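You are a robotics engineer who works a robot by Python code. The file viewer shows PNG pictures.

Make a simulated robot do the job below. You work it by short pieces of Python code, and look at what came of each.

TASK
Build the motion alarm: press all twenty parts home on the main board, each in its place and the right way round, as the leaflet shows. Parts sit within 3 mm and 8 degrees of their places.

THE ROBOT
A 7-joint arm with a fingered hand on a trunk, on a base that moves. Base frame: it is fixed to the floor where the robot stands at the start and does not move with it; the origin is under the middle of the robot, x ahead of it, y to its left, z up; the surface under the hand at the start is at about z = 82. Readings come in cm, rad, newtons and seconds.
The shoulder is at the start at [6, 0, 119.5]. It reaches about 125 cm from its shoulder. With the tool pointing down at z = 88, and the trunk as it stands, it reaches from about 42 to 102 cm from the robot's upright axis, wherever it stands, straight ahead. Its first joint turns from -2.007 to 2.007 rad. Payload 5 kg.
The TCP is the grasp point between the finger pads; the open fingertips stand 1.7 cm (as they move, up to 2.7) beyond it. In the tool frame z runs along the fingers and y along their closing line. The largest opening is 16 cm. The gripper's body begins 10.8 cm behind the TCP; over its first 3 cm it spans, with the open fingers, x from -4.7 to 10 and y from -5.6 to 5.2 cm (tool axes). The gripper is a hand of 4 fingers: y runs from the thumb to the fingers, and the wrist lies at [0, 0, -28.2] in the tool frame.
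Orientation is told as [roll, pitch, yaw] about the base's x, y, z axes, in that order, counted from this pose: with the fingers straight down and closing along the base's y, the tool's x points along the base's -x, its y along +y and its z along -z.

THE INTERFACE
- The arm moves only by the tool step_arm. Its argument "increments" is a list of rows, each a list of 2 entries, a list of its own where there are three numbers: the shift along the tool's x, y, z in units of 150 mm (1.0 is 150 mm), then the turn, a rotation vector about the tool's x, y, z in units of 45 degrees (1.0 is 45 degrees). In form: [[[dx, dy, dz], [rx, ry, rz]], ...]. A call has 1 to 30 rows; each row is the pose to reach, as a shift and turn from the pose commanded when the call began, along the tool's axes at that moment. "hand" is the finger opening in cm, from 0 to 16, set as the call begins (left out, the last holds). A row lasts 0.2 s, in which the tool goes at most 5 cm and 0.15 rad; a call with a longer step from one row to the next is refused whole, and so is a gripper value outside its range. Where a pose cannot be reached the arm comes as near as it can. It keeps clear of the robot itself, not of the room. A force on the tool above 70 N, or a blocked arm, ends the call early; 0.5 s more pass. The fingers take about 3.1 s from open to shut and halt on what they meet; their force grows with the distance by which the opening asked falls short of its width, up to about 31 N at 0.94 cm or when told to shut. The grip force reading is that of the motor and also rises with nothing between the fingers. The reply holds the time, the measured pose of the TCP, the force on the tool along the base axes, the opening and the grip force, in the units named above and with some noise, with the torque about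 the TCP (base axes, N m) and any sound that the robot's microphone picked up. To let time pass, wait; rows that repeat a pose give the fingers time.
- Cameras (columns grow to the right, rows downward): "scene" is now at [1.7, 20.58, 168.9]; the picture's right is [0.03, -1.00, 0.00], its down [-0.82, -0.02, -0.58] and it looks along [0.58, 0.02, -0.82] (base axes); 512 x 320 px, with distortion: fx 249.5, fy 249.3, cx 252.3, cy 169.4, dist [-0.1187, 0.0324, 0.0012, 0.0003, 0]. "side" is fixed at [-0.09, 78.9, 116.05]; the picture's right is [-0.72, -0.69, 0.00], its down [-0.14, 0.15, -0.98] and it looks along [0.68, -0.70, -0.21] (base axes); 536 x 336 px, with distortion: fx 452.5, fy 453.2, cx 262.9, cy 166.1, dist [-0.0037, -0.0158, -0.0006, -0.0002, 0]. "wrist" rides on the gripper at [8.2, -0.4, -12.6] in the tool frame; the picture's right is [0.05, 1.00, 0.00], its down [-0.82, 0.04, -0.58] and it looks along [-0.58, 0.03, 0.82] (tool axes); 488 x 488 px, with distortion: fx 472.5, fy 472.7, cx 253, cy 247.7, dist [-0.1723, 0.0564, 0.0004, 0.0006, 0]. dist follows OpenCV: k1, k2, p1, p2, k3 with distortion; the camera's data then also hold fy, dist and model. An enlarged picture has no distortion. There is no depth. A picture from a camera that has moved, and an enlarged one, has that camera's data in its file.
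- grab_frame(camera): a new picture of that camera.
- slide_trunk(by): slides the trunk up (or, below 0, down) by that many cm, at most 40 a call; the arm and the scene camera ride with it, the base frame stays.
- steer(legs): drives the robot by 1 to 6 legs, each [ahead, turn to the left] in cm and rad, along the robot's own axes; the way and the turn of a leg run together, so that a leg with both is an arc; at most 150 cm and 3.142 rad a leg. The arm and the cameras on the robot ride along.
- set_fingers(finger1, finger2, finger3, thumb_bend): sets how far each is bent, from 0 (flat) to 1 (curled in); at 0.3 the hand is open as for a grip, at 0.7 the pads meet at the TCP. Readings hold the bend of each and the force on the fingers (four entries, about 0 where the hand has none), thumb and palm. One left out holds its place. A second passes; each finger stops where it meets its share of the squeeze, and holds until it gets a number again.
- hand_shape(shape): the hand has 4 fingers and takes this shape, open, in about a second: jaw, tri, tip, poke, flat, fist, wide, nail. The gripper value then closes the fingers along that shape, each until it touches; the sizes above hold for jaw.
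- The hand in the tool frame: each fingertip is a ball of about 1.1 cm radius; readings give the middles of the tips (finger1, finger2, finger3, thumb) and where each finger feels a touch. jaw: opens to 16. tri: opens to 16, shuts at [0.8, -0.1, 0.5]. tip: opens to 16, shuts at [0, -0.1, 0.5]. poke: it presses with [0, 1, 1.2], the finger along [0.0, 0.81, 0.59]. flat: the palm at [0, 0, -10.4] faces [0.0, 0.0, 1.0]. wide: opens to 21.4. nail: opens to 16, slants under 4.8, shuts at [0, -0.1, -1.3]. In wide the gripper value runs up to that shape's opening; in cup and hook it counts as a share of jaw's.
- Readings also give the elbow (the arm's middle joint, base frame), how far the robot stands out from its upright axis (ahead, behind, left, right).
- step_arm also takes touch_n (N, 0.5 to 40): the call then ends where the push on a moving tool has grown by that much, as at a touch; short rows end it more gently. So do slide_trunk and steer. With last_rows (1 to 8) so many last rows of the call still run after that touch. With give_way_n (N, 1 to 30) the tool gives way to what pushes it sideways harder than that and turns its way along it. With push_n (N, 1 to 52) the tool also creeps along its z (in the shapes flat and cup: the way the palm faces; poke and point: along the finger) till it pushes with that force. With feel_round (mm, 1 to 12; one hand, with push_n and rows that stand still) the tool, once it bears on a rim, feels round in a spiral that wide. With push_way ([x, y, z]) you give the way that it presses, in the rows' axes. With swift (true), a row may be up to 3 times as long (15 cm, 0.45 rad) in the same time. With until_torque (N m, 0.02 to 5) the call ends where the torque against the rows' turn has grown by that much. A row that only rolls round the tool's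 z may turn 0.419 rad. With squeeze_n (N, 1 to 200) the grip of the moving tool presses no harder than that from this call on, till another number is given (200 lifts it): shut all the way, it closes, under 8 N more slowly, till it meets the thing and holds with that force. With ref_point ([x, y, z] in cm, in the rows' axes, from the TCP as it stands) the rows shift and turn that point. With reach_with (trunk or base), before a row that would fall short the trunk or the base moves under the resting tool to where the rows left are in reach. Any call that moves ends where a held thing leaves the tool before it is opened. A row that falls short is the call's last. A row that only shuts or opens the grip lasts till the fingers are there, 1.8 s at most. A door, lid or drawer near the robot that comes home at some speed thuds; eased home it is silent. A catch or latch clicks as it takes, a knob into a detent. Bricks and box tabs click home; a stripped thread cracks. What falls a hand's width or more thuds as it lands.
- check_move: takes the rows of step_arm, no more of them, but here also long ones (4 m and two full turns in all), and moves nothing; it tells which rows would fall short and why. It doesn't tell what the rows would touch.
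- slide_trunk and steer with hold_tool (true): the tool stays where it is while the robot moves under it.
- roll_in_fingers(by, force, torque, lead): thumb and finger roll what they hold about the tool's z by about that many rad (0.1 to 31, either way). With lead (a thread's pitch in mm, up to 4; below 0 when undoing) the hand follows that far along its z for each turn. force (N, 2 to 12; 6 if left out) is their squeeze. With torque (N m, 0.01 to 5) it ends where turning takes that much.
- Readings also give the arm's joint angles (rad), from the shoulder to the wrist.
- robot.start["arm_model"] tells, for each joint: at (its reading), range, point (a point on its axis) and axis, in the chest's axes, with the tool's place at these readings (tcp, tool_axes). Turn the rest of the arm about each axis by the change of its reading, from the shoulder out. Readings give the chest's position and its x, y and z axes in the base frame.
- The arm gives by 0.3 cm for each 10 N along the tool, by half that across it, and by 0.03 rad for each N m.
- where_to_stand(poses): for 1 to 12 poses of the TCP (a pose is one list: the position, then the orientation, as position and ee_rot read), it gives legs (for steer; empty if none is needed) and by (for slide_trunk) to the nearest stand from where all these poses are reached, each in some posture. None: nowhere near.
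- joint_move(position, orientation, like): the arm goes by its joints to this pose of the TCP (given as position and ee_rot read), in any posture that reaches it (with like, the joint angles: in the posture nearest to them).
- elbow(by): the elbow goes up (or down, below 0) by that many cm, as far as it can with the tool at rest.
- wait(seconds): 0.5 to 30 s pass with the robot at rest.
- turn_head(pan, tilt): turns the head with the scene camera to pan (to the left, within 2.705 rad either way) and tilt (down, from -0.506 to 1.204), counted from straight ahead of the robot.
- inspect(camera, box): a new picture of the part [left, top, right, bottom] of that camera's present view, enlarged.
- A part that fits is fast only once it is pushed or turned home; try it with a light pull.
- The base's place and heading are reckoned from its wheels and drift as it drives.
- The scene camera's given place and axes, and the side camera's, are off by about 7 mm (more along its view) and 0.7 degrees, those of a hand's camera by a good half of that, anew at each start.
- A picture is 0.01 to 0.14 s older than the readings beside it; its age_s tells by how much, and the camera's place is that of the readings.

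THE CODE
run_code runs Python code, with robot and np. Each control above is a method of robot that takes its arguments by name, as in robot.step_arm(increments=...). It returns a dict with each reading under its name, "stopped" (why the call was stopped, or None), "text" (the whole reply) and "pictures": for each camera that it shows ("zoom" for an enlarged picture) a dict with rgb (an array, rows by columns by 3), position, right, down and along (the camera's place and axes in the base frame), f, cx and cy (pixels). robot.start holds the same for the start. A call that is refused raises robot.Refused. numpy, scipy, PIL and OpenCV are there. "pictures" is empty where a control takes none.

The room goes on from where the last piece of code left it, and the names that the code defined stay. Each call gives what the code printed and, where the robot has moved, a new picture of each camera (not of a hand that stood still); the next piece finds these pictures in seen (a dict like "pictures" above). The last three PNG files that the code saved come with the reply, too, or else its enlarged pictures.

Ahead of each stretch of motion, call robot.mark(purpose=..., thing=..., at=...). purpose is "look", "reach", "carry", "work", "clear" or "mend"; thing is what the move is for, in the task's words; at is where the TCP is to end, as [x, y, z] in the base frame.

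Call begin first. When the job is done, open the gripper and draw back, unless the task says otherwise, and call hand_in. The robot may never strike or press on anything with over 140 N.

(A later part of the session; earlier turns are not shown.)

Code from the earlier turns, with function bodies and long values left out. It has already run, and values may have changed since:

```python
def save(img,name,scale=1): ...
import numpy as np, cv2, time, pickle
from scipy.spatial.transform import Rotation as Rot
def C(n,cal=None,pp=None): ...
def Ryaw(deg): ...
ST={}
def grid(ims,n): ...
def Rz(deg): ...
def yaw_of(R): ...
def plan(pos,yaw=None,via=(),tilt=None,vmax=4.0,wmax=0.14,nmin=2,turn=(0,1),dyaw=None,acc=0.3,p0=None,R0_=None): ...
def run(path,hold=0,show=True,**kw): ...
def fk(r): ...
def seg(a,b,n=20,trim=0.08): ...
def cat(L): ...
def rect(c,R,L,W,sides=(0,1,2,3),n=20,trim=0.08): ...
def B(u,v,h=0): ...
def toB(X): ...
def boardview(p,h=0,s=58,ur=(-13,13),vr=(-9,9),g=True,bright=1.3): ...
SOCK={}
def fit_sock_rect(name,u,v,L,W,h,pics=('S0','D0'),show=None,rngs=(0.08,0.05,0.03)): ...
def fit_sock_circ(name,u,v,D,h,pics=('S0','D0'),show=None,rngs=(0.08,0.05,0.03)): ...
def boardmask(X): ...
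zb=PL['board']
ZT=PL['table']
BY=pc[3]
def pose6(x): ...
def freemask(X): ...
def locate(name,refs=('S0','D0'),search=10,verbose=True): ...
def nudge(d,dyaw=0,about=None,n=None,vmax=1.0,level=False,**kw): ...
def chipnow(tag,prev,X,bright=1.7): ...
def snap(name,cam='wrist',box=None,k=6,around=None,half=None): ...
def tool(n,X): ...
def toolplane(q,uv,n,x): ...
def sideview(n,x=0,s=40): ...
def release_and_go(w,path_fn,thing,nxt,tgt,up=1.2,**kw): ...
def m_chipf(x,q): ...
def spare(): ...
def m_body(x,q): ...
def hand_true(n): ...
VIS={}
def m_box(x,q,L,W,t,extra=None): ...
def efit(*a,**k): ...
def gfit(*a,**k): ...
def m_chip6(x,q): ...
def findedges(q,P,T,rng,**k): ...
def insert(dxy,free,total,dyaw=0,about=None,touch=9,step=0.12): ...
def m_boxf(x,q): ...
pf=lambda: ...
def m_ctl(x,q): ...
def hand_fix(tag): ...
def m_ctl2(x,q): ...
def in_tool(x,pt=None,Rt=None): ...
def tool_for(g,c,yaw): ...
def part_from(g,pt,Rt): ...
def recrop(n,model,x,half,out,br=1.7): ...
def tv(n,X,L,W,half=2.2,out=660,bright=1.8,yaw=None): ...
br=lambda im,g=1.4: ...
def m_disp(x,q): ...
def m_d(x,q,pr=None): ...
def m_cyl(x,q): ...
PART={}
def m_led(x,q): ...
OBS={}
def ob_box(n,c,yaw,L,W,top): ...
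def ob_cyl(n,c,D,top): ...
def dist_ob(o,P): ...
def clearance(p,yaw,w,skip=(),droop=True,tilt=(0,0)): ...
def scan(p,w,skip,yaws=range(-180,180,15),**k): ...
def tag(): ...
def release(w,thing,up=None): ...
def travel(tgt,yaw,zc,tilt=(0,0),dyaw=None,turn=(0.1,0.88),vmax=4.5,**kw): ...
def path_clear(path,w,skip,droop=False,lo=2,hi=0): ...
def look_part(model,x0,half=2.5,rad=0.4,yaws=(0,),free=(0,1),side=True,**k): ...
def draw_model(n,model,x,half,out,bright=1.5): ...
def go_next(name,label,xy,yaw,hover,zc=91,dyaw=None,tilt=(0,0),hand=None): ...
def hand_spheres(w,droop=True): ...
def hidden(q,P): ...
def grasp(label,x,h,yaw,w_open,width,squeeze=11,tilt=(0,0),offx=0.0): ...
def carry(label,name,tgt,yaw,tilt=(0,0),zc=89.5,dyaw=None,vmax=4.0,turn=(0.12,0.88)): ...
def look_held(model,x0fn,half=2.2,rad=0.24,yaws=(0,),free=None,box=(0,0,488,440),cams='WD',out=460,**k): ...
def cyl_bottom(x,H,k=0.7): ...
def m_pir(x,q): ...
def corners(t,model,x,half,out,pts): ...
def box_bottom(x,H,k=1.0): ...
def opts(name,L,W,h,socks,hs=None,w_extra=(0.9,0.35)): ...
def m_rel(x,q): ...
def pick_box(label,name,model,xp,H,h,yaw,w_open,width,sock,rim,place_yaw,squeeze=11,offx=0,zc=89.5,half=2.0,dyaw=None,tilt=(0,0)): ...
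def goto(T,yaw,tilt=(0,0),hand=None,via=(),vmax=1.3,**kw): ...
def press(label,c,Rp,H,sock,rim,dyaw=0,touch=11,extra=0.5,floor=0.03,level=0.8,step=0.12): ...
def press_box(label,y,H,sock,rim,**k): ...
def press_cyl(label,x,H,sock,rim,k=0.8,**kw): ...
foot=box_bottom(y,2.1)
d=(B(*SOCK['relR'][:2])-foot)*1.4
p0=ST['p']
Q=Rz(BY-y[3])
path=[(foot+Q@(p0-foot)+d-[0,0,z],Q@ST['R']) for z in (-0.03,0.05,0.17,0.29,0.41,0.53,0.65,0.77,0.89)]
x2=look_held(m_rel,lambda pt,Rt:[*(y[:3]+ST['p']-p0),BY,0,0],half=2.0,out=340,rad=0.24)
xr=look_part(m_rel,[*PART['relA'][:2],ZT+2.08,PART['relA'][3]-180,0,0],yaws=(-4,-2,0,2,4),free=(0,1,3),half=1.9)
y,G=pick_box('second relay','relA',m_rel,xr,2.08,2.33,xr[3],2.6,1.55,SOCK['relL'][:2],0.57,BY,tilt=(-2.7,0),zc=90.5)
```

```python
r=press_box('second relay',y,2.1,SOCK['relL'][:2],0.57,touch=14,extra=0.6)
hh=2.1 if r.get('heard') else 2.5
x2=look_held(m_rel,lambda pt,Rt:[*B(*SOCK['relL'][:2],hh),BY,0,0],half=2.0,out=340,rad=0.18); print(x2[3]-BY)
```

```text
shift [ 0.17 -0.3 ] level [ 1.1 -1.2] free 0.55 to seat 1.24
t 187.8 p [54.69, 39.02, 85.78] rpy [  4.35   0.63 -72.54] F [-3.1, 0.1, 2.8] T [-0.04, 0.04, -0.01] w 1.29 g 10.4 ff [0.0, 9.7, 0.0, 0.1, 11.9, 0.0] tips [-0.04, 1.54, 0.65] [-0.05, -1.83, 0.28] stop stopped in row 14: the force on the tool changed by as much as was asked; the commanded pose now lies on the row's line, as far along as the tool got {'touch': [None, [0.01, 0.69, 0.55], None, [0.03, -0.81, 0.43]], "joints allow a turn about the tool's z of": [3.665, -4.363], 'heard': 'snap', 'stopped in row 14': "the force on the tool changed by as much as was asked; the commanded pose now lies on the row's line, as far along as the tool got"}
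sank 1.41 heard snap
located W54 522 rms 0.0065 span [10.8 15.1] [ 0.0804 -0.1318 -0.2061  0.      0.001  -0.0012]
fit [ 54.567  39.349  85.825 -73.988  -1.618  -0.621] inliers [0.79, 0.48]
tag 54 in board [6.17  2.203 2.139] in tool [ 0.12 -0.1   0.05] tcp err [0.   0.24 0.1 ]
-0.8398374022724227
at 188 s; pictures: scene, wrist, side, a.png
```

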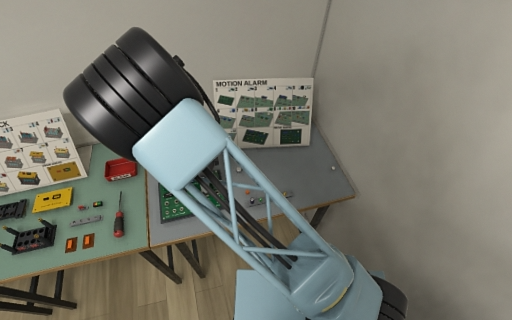

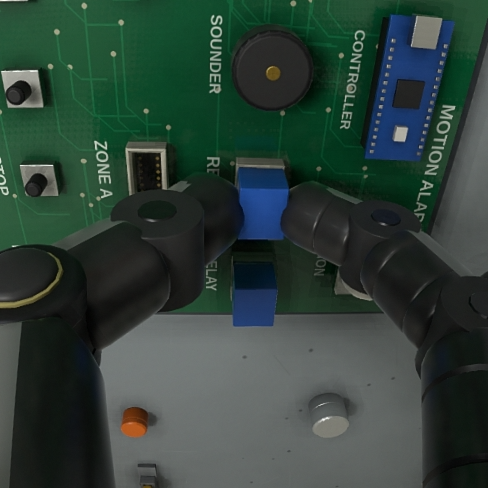

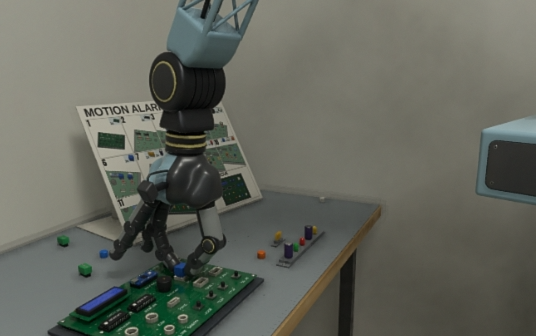

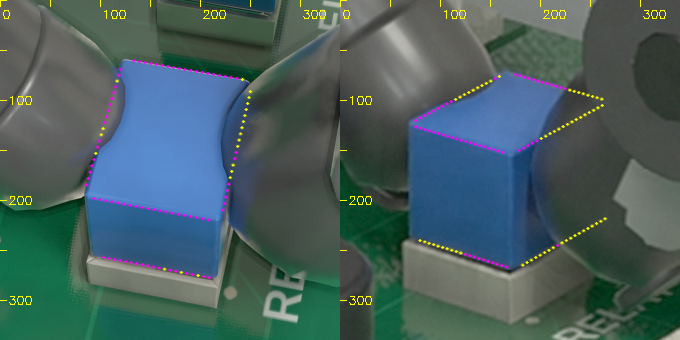

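```python
ob_box('relA',B(*SOCK['relL'][:2]),BY,1.9,1.55,zb+2.13)
opts('fuse',1.95,0.58,2.45,['fuse'],hs=2.08)
print('cap1 pick',scan([*PART['cap1'][:2],ZT+3.4],2.3,['cap1'],tilt=(-3,0)))
print('cap2 pick',scan([*PART['cap2'][:2],ZT+3.4],2.3,['cap2','fuse'],tilt=(-3,0)))
ob_box('tmp',B(*SOCK['fuse'][:2]),BY,2,0.6,zb+1.8)
print('capR place',scan(B(*SOCK['capR'][:2],3.2),1.9,['s_capR'],tilt=(-3,0)))
ob_cyl('tmp2',B(*SOCK['capR'][:2]),1.52,zb+3.2)
print('capL place',scan(B(*SOCK['capL'][:2],3.2),1.9,['s_capL'],tilt=(-3,0)))
OBS.pop('tmp'); OBS.pop('tmp2');
```

```text
fuse pick [(-73, 'W', (0.88, 'rack/t')), (17, 'L', (0.53, 'rack/s')), (107, 'W', (0.8, 'red/f')), (-163, 'L', (0.54, 'rack/s'))]
  place fuse [(-73, 'W', (-0.61, 'disp2/s')), (17, 'L', (-0.24, 'memL/s')), (107, 'W', (0.2, 'memR/t')), (-163, 'L', (-1.1, 'relB/s'))]
cap1 pick -180:-1.07 -165:-0.23 -150:-1.07 -135:-0.02 -120:0.56 -105:0.47 -90:1.02 -75:1.07 -60:1.04 -45:0.95 -30:0.76 -15:0.18 0:-0.31 15:-0.53 30:-0.38 45:0.07 60:0.64 75:0.94 90:1.05 105:1.1 120:1.07 135:0.97 150:0.85 165:0.45
cap2 pick -180:-0.27 -165:-0.51 -150:-0.37 -135:0.07 -120:0.64 -105:0.92 -90:1.03 -75:1.07 -60:1.04 -45:0.95 -30:0.78 -15:0.2 0:-1.08 15:-0.51 30:-1.08 45:-0.02 60:0.67 75:0.94 90:1.05 105:1.09 120:1.06 135:0.97 150:0.81 165:0.23
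capR place -180:0.82 -165:0.54 -150:0.5 -135:0.67 -120:0.47 -105:0.66 -90:0.8 -75:0.64 -60:0.68 -45:0.72 -30:0.53 -15:0.82 0:0.47 15:0.07 30:0.31 45:0.72 60:1.08 75:0.71 90:0.52 105:0.6 120:0.59 135:0.65 150:0.97 165:1.12
capL place -180:-0.3 -165:-0.54 -150:-0.41 -135:0.13 -120:0.53 -105:0.66 -90:0.53 -75:0.58 -60:0.78 -45:1.13 -30:0.77 -15:0.14 0:-0.42 15:-0.65 30:-0.52 45:-0.03 60:0.62 75:0.72 90:0.52 105:0.46 120:0.5 135:0.76 150:0.99 165:0.31
at 188 s; pictures: none, as the robot has not moved
```

```python
print(clearance(B(*SOCK['fuse'][:2],2.08),BY,0.95,['s_fuse','fuse'],droop=False,tilt=(-3.5,0)))
release(2.0,'second relay')
r=go_next('fuse','fuse',PART['fuse'],PART['fuse'][3],5.0,zc=90.5,tilt=(-3.5,0))
FU=(1.97,0.58,1.14)
def m_fuse(x,q):
    c,R=pose6(x); return cat([rect(c,R,FU[0],FU[1]),m_box([*(c-R[:,2]*0.18),*x[3:6]],q,FU[0]-0.12,FU[1]-0.08,FU[2]-0.18)][0:1])
xf=look_part(m_fuse,[*PART['fuse'][:2],ZT+2.15,PART['fuse'][3],0,0],yaws=(-4,-2,0,2,4),free=(0,1,3),half=1.9)
```

```text
(0.39, 'board/t')
released 189.9 [54.56, 39.08, 85.66] [0.0, 0.0, 0.0, 0.0, 0.1, 0.0] 2.04 None
rows 9 clear ((1.97, 'red/t'), 8)
t 192.4 p [55.89, 14.82, 87.08] rpy [  3.44   0.11 -72.88] F [-0.2, -0.1, 0.6] T [0.02, 0.01, 0.01] w 2.05 g 0.0 ff [0.1, 0.0, 0.0, 0.0, 0.1, 0.0] tips [0.02, 1.97, 0.59] [0.05, -2.37, 0.46] stop None {"joints allow a turn about the tool's z of": [4.189, -4.014]}
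fit [ 55.818  14.802  84.242 -73.28    0.      0.   ] inliers [0.75]
in tool [-0.   -0.24  2.83] vs map [-0.04 -0.21  0.  ]
at 192 s; pictures: scene, wrist, side, a.png
```

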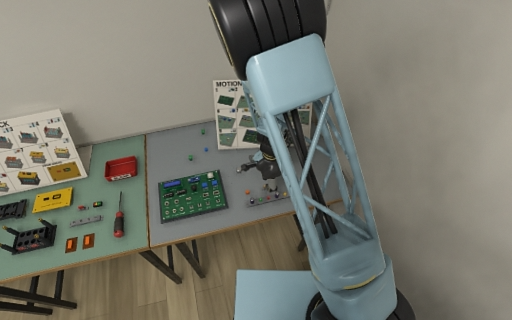

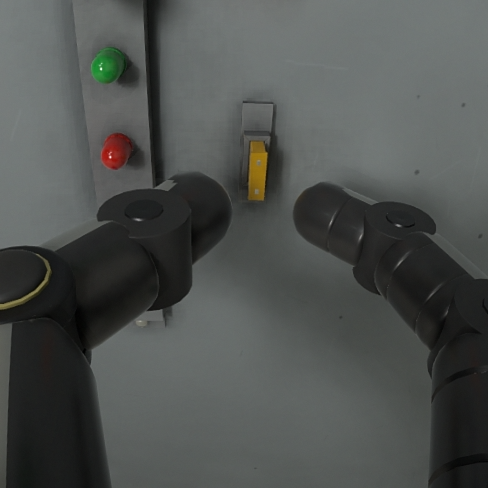

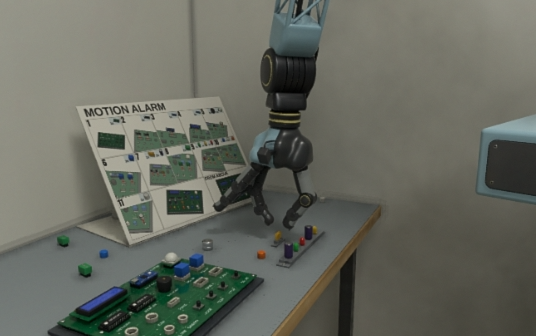

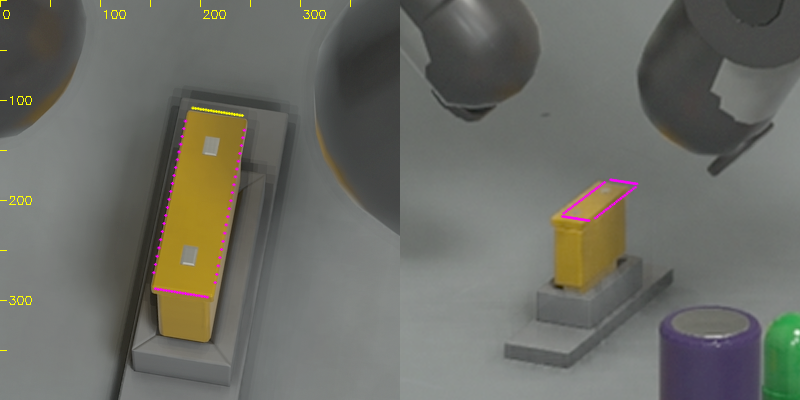

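```python
FU=(1.94,0.57,1.14)
def m_fuse(x,q):
    c,R=pose6(x); d=(q['position']-c)@R; key=('f',)+tuple(np.round(q['position'],3))
    if key not in VIS: VIS[key]=(1 if d[0]>0 else -1,1 if d[1]>0 else -1,abs(d[1])>0.3*d[2])
    sx,sy,side=VIS[key]; L,W=0.9,0.24; T=lambda *v:c+R@np.array(v)
    o=[rect(c,R,FU[0],FU[1]),seg(T(sx*L,W,-0.3),T(sx*L,W,-FU[2]),12),seg(T(sx*L,-W,-0.3),T(sx*L,-W,-FU[2]),12),seg(T(sx*L,W,-FU[2]),T(sx*L,-W,-FU[2]),10)]
    if side: o+=[seg(T(-L,sy*W,-FU[2]),T(L,sy*W,-FU[2]),14),seg(T(-sx*L,sy*W,-0.3),T(-sx*L,sy*W,-FU[2]),12)]
    return cat(o)
tl=(-3.5,0)
if grasp('fuse',xf,2.4,xf[3],2.0,0.55,squeeze=10,tilt=tl):
    r=spare()
    G=in_tool(xf); G=(G[0]*[1,0,1]+[0,-0.08,0],ST['R'].T@Rz(yaw_of(ST['R'])))
    tgt,yw,_=tool_for(G,B(*SOCK['fuse'][:2],0.575+1.75+0.7),BY)
    robot.mark(purpose='carry',thing='fuse',at=tgt.tolist())
    p0=ST['p'].copy(); path=[(p0+[0,0,z],ST['R']) for z in (0.2,0.6,1.2)]
    path+=plan(tgt,yw,via=[[p0[0],p0[1],90.5],[tgt[0],tgt[1],91]],tilt=tl,p0=path[-1][0],vmax=3.5,acc=0.2)[1:]
    print(len(path),path_clear(path,0.5,['fuse'],lo=4)); r=run(path,hold=1); print(r['bend'])
    if not r['stopped']: y=look_held(m_fuse,lambda pt,Rt:part_from(G,pt,Rt),yaws=(-4,-2,0,2,4),half=1.9); print(y[3]-BY,SOCK['fuse'])
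```

```text
at [0.16 0.1  0.12] [0.0, 0.1, 0.0, 0.1, 0.0, 0.1] None
t 195.3 p [56.03, 14.92, 84.6] rpy [  3.5    0.   -73.45] F [0.0, -0.3, -0.2] T [0.01, -0.03, -0.03] w 0.24 g 10.6 ff [0.1, 8.7, 0.0, 0.1, 8.5, 0.0] tips [0.0, 1.01, 0.61] [0.01, -1.32, 0.46] stop None {'mean force': [0.15, 0.22, -0.16], 'touch': [None, [-0.02, 0.2, 0.63], None, [0.01, -0.4, 0.41]], "joints allow a turn about the tool's z of": [4.189, -4.189]}
t 196.3 p [56.04, 14.92, 84.6] rpy [  3.5    0.   -73.45] F [1.3, -0.4, 0.0] T [0.02, -0.01, -0.02] w 12.57 g 8.2 ff [0.0, 8.6, 0.0, 0.1, 8.0, 0.0] tips [0.0, 1.01, 0.61] [-0.02, -1.33, 0.28] stop None {'mean force': [0.39, -0.03, -0.01], 'touch': [None, [0.04, 0.24, 0.67], None, [0.05, -0.42, 0.4]]}
[0.03, 0.7, 0.18, 0.69] [[3.05, 12.2, -1.16], [0.0, 1.01, 0.61], [-2.97, 10.43, 0.2], [-0.02, -1.33, 0.28]]
15 ((1.19, 's_fuse/f'), 14)
t 200.5 p [49.05, 45.07, 87.0] rpy [  3.44   0.   -73.05] F [1.0, 0.2, 0.6] T [0.01, 0.03, 0.03] w 12.57 g 8.5 ff [0.1, 8.3, 0.0, 0.1, 8.4, 0.1] tips [0.0, 1.01, 0.61] [0.02, -1.37, 0.42] stop None {'touch': [None, [-0.04, 0.18, 0.58], None, [-0.02, -0.39, 0.41]], "joints allow a turn about the tool's z of": [3.491, -4.538]}
[0.03, 0.7, 0.18, 0.69]
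located W56 862 rms 0.0069 span [18.8 13.9] [ 0.0952 -0.1938 -0.2486  0.001   0.0024 -0.    ]
fit [ 48.985  45.243  86.693 -73.122  -0.467  -1.014] inliers [0.52, 0.3]
tag 56 in board [-1.088 -1.43   3.007] in tool [-0.14 -0.15  0.39] tcp err [0.01 0.34 0.09]
0.026552277023299098 [-1.00638688 -1.57047574  0.57538107  1.93796955  0.74329779]
at 200 s; pictures: scene, wrist, side, a.png
```

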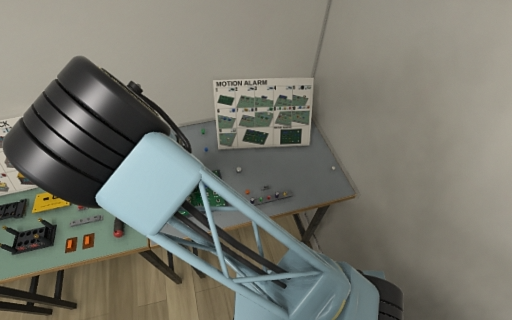

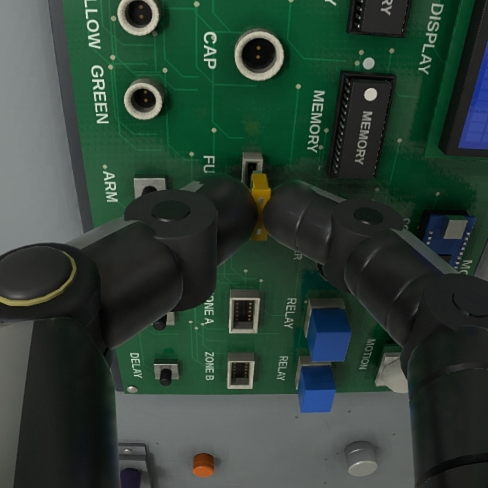

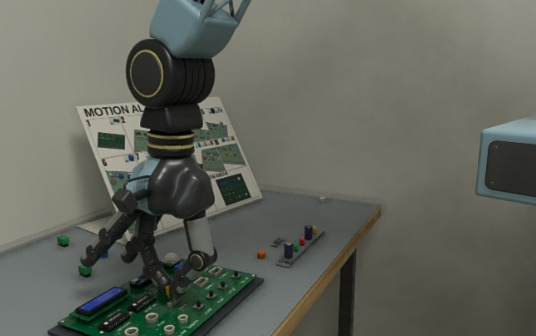

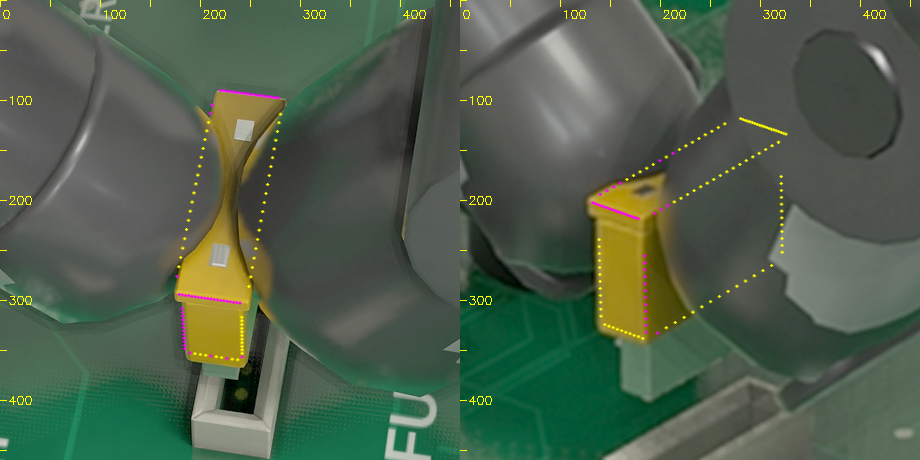

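```python
import inspect as I
r=press_box('fuse',y,1.75,SOCK['fuse'][:2],0.575,touch=12,extra=0.6)
print(r['text'][:600])
```

```text
shift [-0.11 -0.09] level [ 0.9 -0.1] free 0.53 to seat 1.23
t 203.4 p [48.85, 45.07, 85.4] rpy [  3.61   0.57 -72.99] F [0.3, 2.3, 7.9] T [0.01, 0.07, 0.01] w 12.5 g 11.1 ff [0.0, 10.0, 0.0, 0.0, 11.9, 0.1] tips [0.0, 1.01, 0.61] [-0.07, -1.28, 0.24] stop None {'touch': [None, [-0.02, 0.16, 0.39], None, [-0.2, -0.64, 0.63]], "joints allow a turn about the tool's z of": [3.491, -4.538], 'heard': 'snap'}
sank 1.6 heard snap
clock: 203.4
position: [48.85, 45.07, 85.4]
ee_rot: [0.063, 0.01, -1.274]
ft_force: [0.3, 2.3, 7.9]
ft_torque: [0.01, 0.07, 0.01]
gripper_width: 12.5
grasp_force: 11.1
shape: fingers
bend: [0.03, 0.7, 0.17, 0.69]
finger forces: [0.0, 10.0, 0.0, 0.0, 11.9, 0.1]
fingertips: [[3.05, 12.2, -1.16], [0.0, 1.01, 0.61], [-2.97, 10.43, 0.2], [-0.07, -1.28, 0.24]]
touch: [-, [-0.02, 0.16, 0.39], -, [-0.2, -0.64, 0.63]]
joint angles: [-1.244, 0.822, -0.536, 1.958, 0.794, 0.511, -0.14]
elbow: [20.6, 36.29, 151.13]
joints allow a turn about the tool's z of: [3.491, -4.538]
trunk travel left (down, up): [-5
at 203 s; pictures: scene, wrist, side
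```

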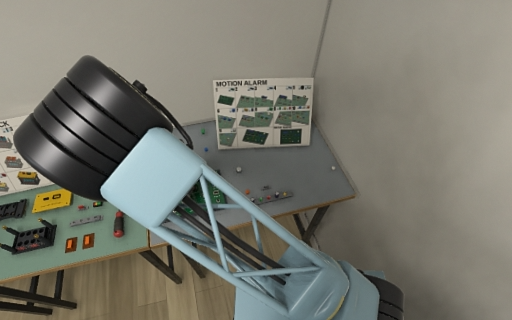

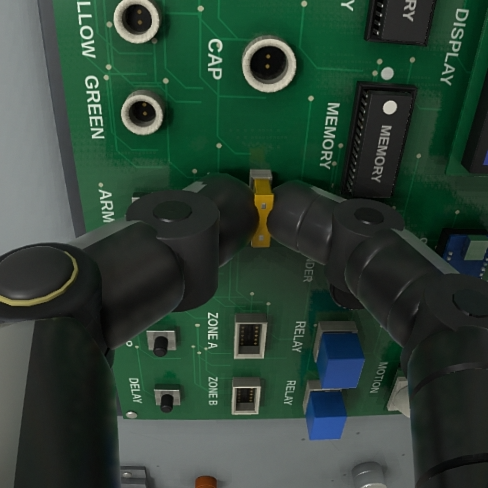

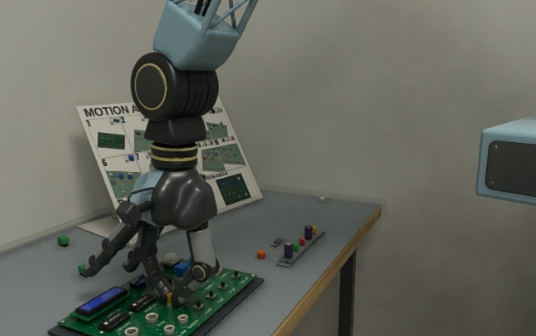

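```python
release(0.95,'fuse')
ob_box('fuse',B(*SOCK['fuse'][:2]),BY,2,0.6,zb+1.8)
a=robot.inspect(camera='scene',box=[212,100,268,150])['pictures']['zoom']['rgb']
b=robot.inspect(camera='scene',box=[260,100,316,150])['pictures']['zoom']['rgb']
from PIL import Image
Image.fromarray(a).save('a.png'); Image.fromarray(b).save('b.png'); print(a.shape)
import os; print(sorted(os.listdir('.'))[:200])
```

```text
still touching [0.1, 0.3, 0.1, 0.0, 3.2, 0.1] 0.86
released 205.0 [48.84, 44.96, 85.46] [0.0, 0.0, 0.0, 0.0, 3.1, 0.0] 1.07 None
(320, 512, 3)
['.link', '.mark', '.new', '.shown', 'a.png', 'b.png', 'c.png', 'lib1.py', 'lib2.py', 'lib3.py', 'lib4.py', 'lib5.py', 'lib6.py', 'lib7.py', 'now.json', 'pics', 'printed.txt']
at 205 s; pictures: scene, wrist, side, a.png, b.png
```

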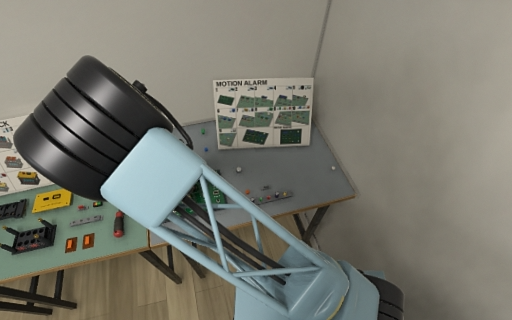

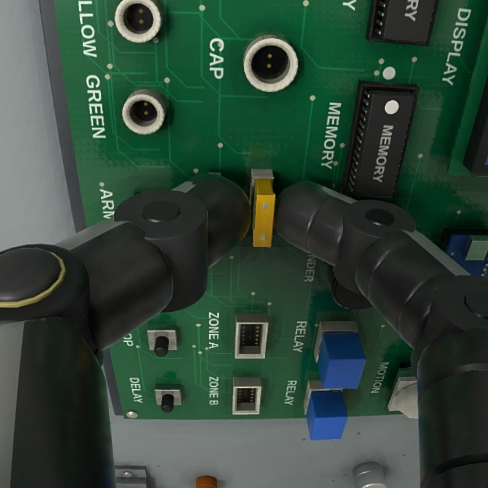

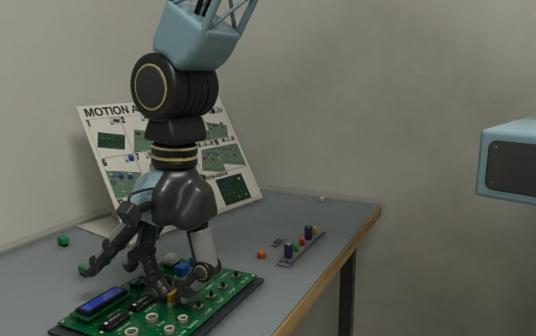

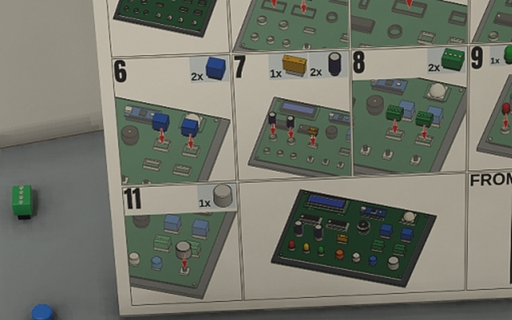

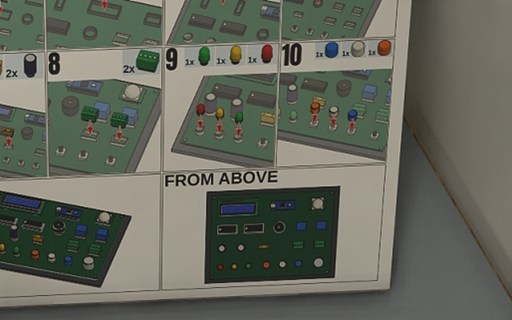

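```python
print(ST['r']['touch'],ST['r']['fingertips'],ST['r']['ft_force'])
for n in ['cap1','cap2']: print(n,PART[n])
p=snap('tmpA','side',around=np.array(PART['cap1'][:3])-[0,0,1.5],half=3); q=snap('tmpB','side',around=np.array(PART['cap2'][:3])-[0,0,1.5],half=3)
s=snap('tmpC','scene',around=np.array(PART['cap1'][:3])-[0,0,1.5],half=5)
w=snap('tmpD',box=[200,150,320,270])
save(grid([p['rgb'],q['rgb'],s['rgb'],w['rgb']],2),'a.png')
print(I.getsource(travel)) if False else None
print(list(OBS.keys()) if isinstance(OBS,dict) else len(OBS))
```

```text
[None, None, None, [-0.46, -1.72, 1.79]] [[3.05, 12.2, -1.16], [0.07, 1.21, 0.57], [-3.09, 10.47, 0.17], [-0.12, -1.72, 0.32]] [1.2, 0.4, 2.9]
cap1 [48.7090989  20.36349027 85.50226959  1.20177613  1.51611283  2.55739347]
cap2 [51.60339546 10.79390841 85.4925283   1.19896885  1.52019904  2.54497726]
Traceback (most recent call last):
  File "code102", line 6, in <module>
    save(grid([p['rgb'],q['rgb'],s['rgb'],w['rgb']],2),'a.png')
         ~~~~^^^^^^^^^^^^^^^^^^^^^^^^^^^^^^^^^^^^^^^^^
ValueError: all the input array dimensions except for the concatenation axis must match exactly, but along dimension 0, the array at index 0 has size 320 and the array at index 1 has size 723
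at 205 s; pictures: 2020_zoom.png, 2021_zoom.png, 2022_zoom.png
```

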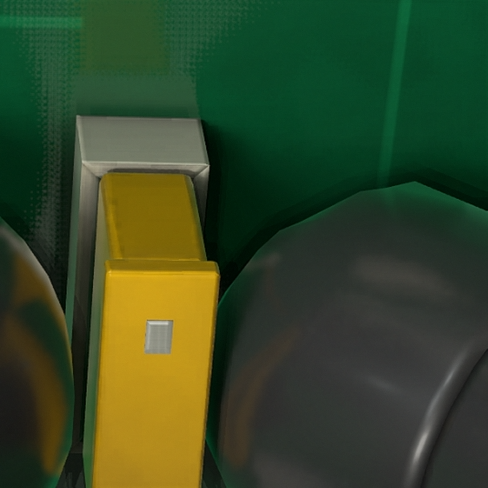

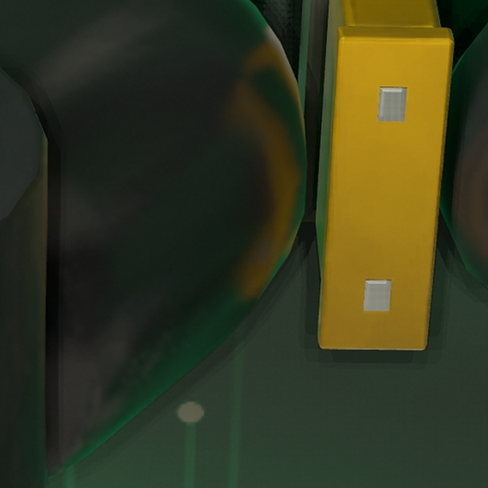

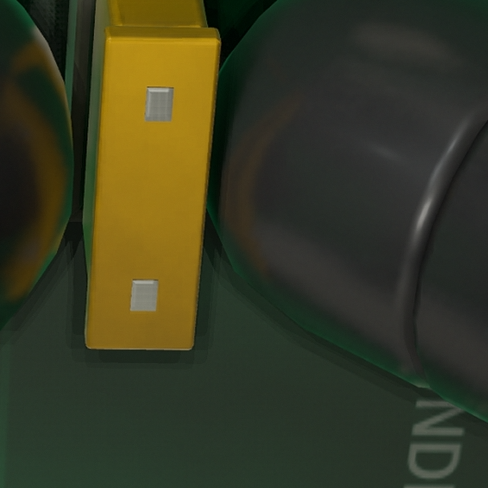

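```python
import cv2
def fit_h(im,h=400): return cv2.resize(im,(int(im.shape[1]*h/im.shape[0]),h),interpolation=cv2.INTER_AREA)
def row(ims,h=400): return np.concatenate([fit_h(i,h) for i in ims],1)
save(row([p['rgb'],q['rgb'],s['rgb']]),'a.png')
for n in ['cap1','cap2']:
    print(n); scan(np.array([PART[n][0],PART[n][1],ZT+3.3]),2.4,[n],range(-120,-29,15))
for n in ['capR','capL']:
    print(n); scan(B(*SOCK[n][:2],3.1),2.0,[n],range(-120,-29,15))
```

```text
cap1
cap2
capR
capL
at 205 s; pictures: a.png
```

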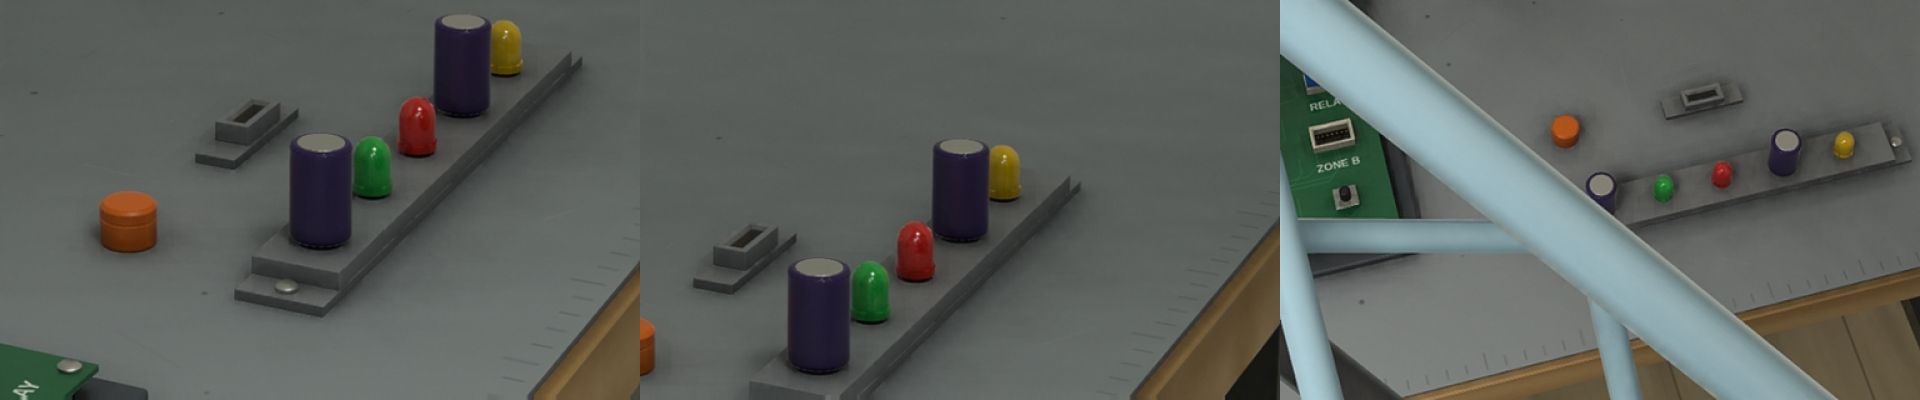

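```python
for n in ['cap1','cap2']:
    print(n, scan(np.array([PART[n][0],PART[n][1],ZT+3.3]),2.4,[n],range(-120,-29,15)))
for n in ['capR','capL']:
    print(n, scan(B(*SOCK[n][:2],3.1),2.0,[n],range(-120,-29,15)))
print(OBS.keys())
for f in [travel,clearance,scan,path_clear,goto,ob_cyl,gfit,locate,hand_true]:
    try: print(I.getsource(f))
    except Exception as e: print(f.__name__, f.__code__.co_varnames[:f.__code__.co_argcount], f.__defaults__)
```

```text
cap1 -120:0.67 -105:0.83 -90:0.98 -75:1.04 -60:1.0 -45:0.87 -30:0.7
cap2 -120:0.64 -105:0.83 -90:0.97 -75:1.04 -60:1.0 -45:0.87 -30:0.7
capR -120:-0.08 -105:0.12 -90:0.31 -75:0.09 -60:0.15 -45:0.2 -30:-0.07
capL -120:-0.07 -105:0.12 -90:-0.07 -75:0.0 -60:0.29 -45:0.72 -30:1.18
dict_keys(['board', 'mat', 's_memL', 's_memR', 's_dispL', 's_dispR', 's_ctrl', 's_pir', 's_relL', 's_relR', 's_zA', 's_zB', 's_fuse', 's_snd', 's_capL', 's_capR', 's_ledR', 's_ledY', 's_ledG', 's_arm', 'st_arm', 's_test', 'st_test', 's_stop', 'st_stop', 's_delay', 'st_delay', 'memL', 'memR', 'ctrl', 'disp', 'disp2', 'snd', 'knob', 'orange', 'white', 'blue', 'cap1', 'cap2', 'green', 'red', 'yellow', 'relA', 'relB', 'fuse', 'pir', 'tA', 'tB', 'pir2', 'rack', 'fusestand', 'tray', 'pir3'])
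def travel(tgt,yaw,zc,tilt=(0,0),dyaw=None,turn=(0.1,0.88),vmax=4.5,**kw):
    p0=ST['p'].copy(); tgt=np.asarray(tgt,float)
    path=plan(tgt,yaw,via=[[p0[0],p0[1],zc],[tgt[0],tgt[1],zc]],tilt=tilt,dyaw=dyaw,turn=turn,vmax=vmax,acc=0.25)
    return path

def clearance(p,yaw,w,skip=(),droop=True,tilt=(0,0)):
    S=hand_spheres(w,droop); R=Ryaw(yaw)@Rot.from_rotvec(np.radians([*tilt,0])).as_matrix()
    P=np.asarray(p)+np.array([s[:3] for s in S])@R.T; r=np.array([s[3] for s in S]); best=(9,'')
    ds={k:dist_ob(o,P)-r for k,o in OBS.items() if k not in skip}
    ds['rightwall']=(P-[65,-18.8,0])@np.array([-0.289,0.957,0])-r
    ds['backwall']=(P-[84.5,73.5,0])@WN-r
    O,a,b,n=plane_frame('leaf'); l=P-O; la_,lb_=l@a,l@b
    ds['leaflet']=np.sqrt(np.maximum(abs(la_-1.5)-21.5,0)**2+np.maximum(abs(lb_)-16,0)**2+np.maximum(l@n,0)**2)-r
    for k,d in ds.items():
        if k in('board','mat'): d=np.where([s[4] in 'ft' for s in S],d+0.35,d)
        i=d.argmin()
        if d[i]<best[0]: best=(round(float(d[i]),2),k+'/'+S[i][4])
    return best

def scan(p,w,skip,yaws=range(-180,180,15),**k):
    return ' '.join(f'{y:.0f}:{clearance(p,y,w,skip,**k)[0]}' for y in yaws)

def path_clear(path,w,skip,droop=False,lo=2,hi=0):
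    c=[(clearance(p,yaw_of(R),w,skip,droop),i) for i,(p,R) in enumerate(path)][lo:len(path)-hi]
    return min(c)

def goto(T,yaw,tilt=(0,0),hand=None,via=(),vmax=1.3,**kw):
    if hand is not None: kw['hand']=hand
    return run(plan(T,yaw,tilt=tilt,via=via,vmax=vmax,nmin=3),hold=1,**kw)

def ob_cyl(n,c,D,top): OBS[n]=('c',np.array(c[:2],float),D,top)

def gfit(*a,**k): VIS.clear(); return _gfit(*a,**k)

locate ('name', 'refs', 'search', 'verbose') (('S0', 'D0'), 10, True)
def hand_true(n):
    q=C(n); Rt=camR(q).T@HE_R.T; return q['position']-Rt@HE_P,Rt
at 205 s; pictures: none, as the robot has not moved
```

```python
for n in ['capR','capL']:
    for dr in (True,False):
        print(n,dr,[(yw,)+clearance(B(*SOCK[n][:2],2.95),yw,2.0,[n],droop=dr,tilt=(-3,0)) for yw in range(-180,31,15)])
```

```text
capR True [(-180, 0.61, 's_capL/t'), (-165, 0.31, 'relA/s'), (-150, 0.27, 'snd/s'), (-135, 0.46, 'relA/s'), (-120, 0.24, 'snd/s'), (-105, 0.43, 'disp2/s'), (-90, 0.59, 'disp2/s'), (-75, 0.41, 'disp2/s'), (-60, 0.45, 'disp2/s'), (-45, 0.5, 'disp2/s'), (-30, 0.28, 'disp2/s'), (-15, 0.71, 'fuse/t'), (0, 0.32, 'fuse/t'), (15, -0.05, 'fuse/t'), (30, 0.25, 'fuse/t')]
capR False [(-180, 0.61, 's_capL/t'), (-165, 0.39, 's_capL/t'), (-150, 0.52, 's_capL/t'), (-135, 0.83, 'relA/s'), (-120, 1.03, 's_capR/t'), (-105, 0.78, 's_ledY/t'), (-90, 0.6, 's_ledY/t'), (-75, 0.82, 's_ledY/t'), (-60, 0.79, 's_ledG/t'), (-45, 0.73, 's_ledG/t'), (-30, 1.03, 's_capR/t'), (-15, 0.71, 'fuse/t'), (0, 0.32, 'fuse/t'), (15, -0.05, 'fuse/t'), (30, 0.25, 'fuse/t')]
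capL True [(-180, 0.2, 'fuse/s'), (-165, 0.36, 'snd/s'), (-150, 0.27, 'fuse/s'), (-135, 0.34, 'disp2/s'), (-120, 0.28, 'disp2/s'), (-105, 0.43, 'disp2/s'), (-90, 0.28, 'disp2/s'), (-75, 0.34, 'disp2/s'), (-60, 0.57, 'disp2/s'), (-45, 0.95, 'disp2/s'), (-30, 1.02, 's_capL/t'), (-15, 1.02, 's_capL/t'), (0, 0.62, 's_capR/t'), (15, 0.4, 's_capR/t'), (30, 0.53, 's_capR/t')]
capL False [(-180, 1.02, 's_capL/t'), (-165, 1.0, 's_capR/f'), (-150, 1.02, 's_capL/t'), (-135, 1.02, 's_capL/t'), (-120, 1.02, 's_capL/t'), (-105, 0.99, 'memL/f'), (-90, 0.64, 's_ledR/t'), (-75, 0.48, 's_ledR/t'), (-60, 0.71, 's_ledR/t'), (-45, 0.98, 'memL/f'), (-30, 1.02, 's_capL/t'), (-15, 1.02, 's_capL/t'), (0, 0.62, 's_capR/t'), (15, 0.4, 's_capR/t'), (30, 0.53, 's_capR/t')]
at 205 s; pictures: none, as the robot has not moved
```

```python
r=go_next('cap1','capacitor',PART['cap1'][:2],-85,6.0,zc=90.3,tilt=(-3,0))
xs=look_part(m_cyl,[*PART['cap1'],0,0],half=2.2)
```

```text
rows 9 clear ((3.21, 'green/f'), 8)
t 207.4 p [48.62, 20.39, 87.92] rpy [  3.55   0.23 -85.31] F [-0.6, -0.4, -0.5] T [0.01, 0.02, 0.03] w 1.07 g 0.2 ff [0.0, 0.0, 0.0, 0.1, 0.0, 0.0] tips [-0.02, 1.46, 0.66] [0.0, -1.64, 0.4] stop None {"joints allow a turn about the tool's z of": [3.84, -4.538]}
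fit [48.771 20.086 85.502  1.202  1.516  2.557  0.     0.   ] inliers [0.55]
in tool [-0.32 -0.02  2.42] vs map [ 0.06 -0.28  0.  ]
at 207 s; pictures: scene, wrist, side, a.png
```

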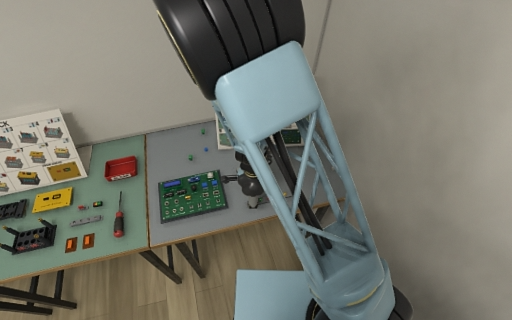

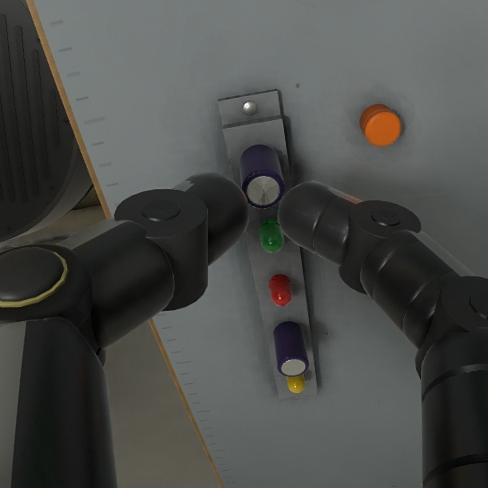

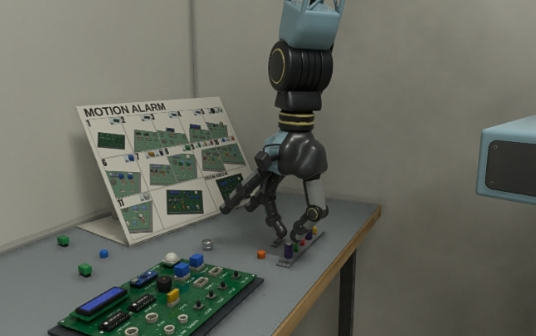

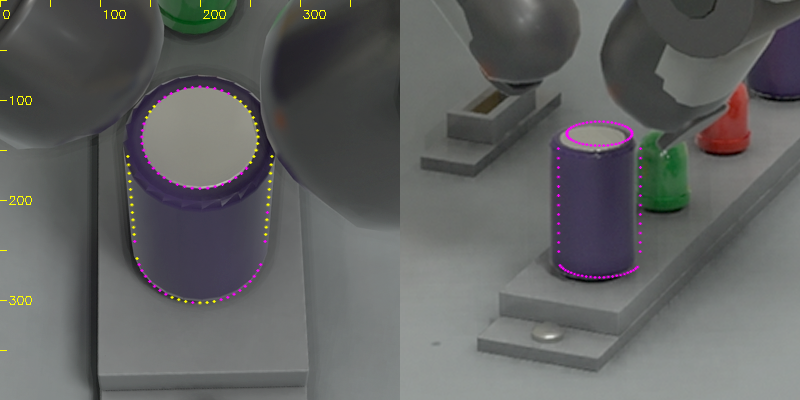

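```python
t=tag(); snap('W'+t,box=[170,130,380,400])
res=[]
for n in ['cap1','cap2']:
    ims=[]; x0=np.array([*PART[n],0,0]); x0[:2]+=xs[:2]-PART['cap1'][:2]
    x=gfit(['W'+t],m_cyl,x0,rad=0.4,yaws=(0,),free=[0,1],show=ims,out=400,half=2); res.append((n,x,ims[0]))
    print(n,(x[:3]-PART[n][:3]).round(3))
cam=C('W'+t)['position']
# rays meet the true parts: cam_true + s*d = PART
A=[];b=[]
for n,x,_ in res:
    d=x[:3]-cam; d/=np.linalg.norm(d); Pm=np.eye(3)-np.outer(d,d); A.append(Pm); b.append(Pm@PART[n][:3])
ct=np.linalg.lstsq(np.vstack(A),np.hstack(b),rcond=None)[0]; print('cam true - read',(ct-cam).round(3))
save(row([r_[2] for r_ in res]),'a.png')
```

```text
fit [48.774 20.085 85.502  1.202  1.516  2.557  0.     0.   ] inliers [0.58]
cap1 [ 0.065 -0.278  0.   ]
fit [51.673 10.49  85.493  1.199  1.52   2.545  0.     0.   ] inliers [0.75]
cap2 [ 0.07  -0.304  0.   ]
cam true - read [-0.058  0.257 -0.039]
at 207 s; pictures: a.png
```

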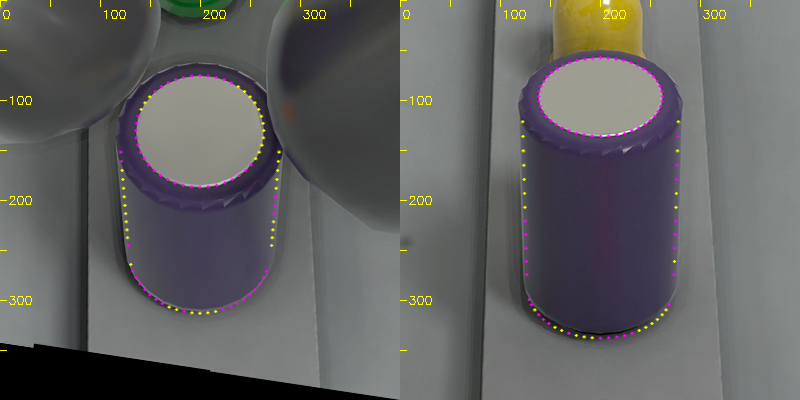

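```python
def pick_cyl(label,name,xs,H,h,yaw,w_open,width,tgt_uv,rim,place_yaw,model=None,squeeze=11,tilt=(-3,0),zc=90.0,dyaw=None,gap=0.7,half=2.2):
    model=model or m_cyl
    if not grasp(label,xs,h,yaw,w_open,width,squeeze=squeeze,tilt=tilt): print('no grip'); return None,None
    g=(xs[:3]-ST['p'])@ST['R']; print('g',g.round(2)); g[1]=-0.08
    Rn=Ryaw(place_yaw)@Rot.from_rotvec(np.radians([*tilt,0])).as_matrix()
    tgt=B(*tgt_uv,rim+H+gap)-Rn@g
    r=carry(label,name,tgt,place_yaw,tilt=tilt,zc=zc,dyaw=dyaw)
    if r['stopped']: return None,g
    x=look_held(model,lambda pt,Rt:[*(pt+Rt@g),*xs[3:6],0,0],free=[0,1,2,6,7],half=half); print('want',tgt_uv)
    return x,g
x,g=pick_cyl('capacitor','cap1',xs,3.15,3.3,-85,2.4,1.52,SOCK['capR'][:2],0.59,-90,zc=90.3)
```

```text
at [-0.12  0.1   0.03] [0.0, 0.0, 0.1, 0.0, 0.0, 0.0] None
t 210.0 p [48.71, 20.2, 85.42] rpy [  2.98   0.17 -84.74] F [0.0, -0.6, -0.1] T [-0.01, 0.01, 0.04] w 1.4 g 11.0 ff [0.0, 9.0, 0.1, 0.0, 8.8, 0.1] tips [0.03, 1.5, 0.63] [0.06, -1.85, 0.32] stop None {'mean force': [0.0, -0.2, -0.07], 'touch': [None, [0.08, 0.72, 0.47], None, [-0.02, -0.95, 0.36]], "joints allow a turn about the tool's z of": [3.84, -4.538]}
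g [-0.12  0.05 -0.08]
rows 11 clear ((1.44, 'disp2/s'), 10)
t 212.7 p [47.74, 49.55, 87.89] rpy [  2.46  -0.23 -90.24] F [0.3, 0.1, -0.2] T [0.01, -0.04, 0.01] w 1.31 g 10.7 ff [0.0, 9.5, 0.0, 0.0, 9.5, 0.1] tips [0.03, 1.5, 0.63] [0.08, -1.83, 0.43] stop None {'touch': [None, [0.01, 0.75, 0.53], None, [-0.02, -0.75, 0.33]], "joints allow a turn about the tool's z of": [2.967, -4.712]}
located W59 1029 rms 0.0067 span [22.5 14.1] [ 0.0654 -0.1423 -0.1621  0.0004  0.001   0.001 ]
fit [47.713 49.7   88.08   1.202  1.516  2.557 -0.425 -1.059] inliers [0.76, 0.28]
tag 59 in board [-5.723 -1.355  4.393] in tool [-0.07 -0.09 -0.15] tcp err [0.07 0.22 0.05]
want [-5.60045668 -1.56302681]
at 213 s; pictures: scene, wrist, side, a.png
```

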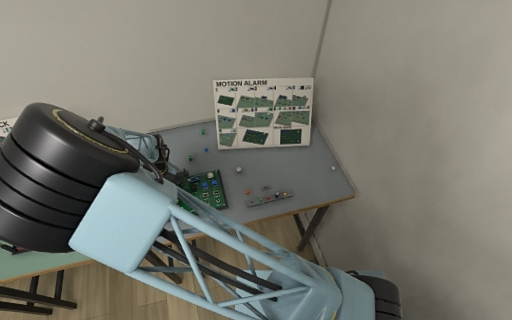

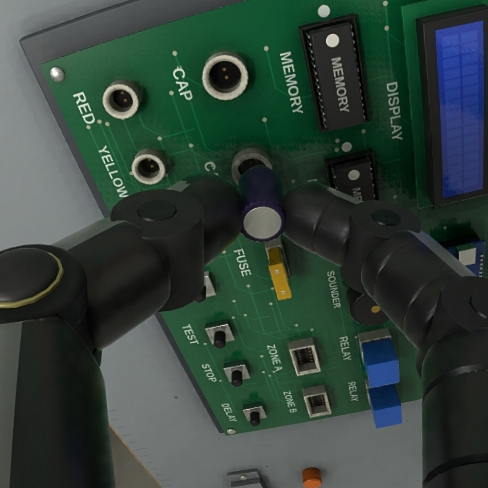

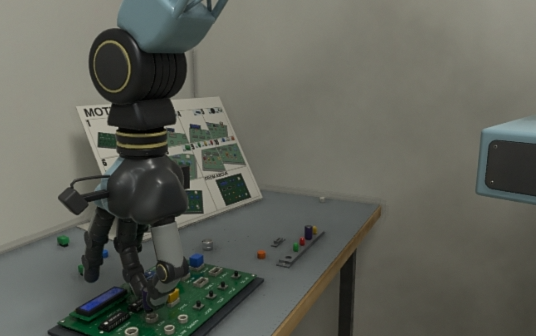

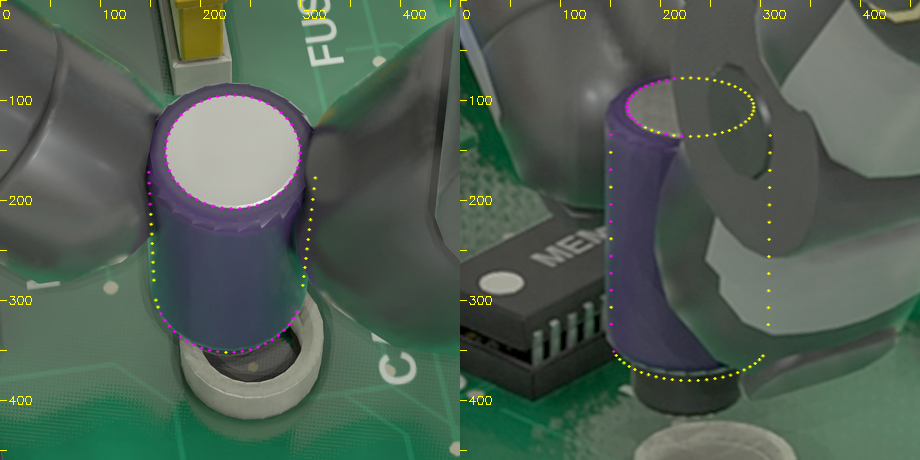

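```python
r=press_cyl('capacitor',x,3.1,SOCK['capR'][:2],0.59,k=0.9,touch=12,extra=0.6)
```

```text
shift [-0.21 -0.16] level [0.3 0.8] free 0.55 to seat 1.26
t 216.3 p [47.52, 49.44, 86.56] rpy [  1.95   0.29 -90.18] F [-2.5, -1.4, 3.7] T [-0.01, 0.04, 0.01] w 1.3 g 11.0 ff [0.0, 9.3, 0.1, 0.0, 11.3, 0.1] tips [0.03, 1.5, 0.63] [0.08, -1.83, 0.43] stop stopped in row 14: the force on the tool changed by as much as was asked; the commanded pose now lies on the row's line, as far along as the tool got {'touch': [None, [0.02, 0.73, 0.54], None, [-0.03, -0.85, 0.49]], "joints allow a turn about the tool's z of": [2.967, -4.712], 'heard': 'snap', 'stopped in row 14': "the force on the tool changed by as much as was asked; the commanded pose now lies on the row's line, as far along as the tool got"}
sank 1.33 heard snap
at 216 s; pictures: scene, wrist, side
```

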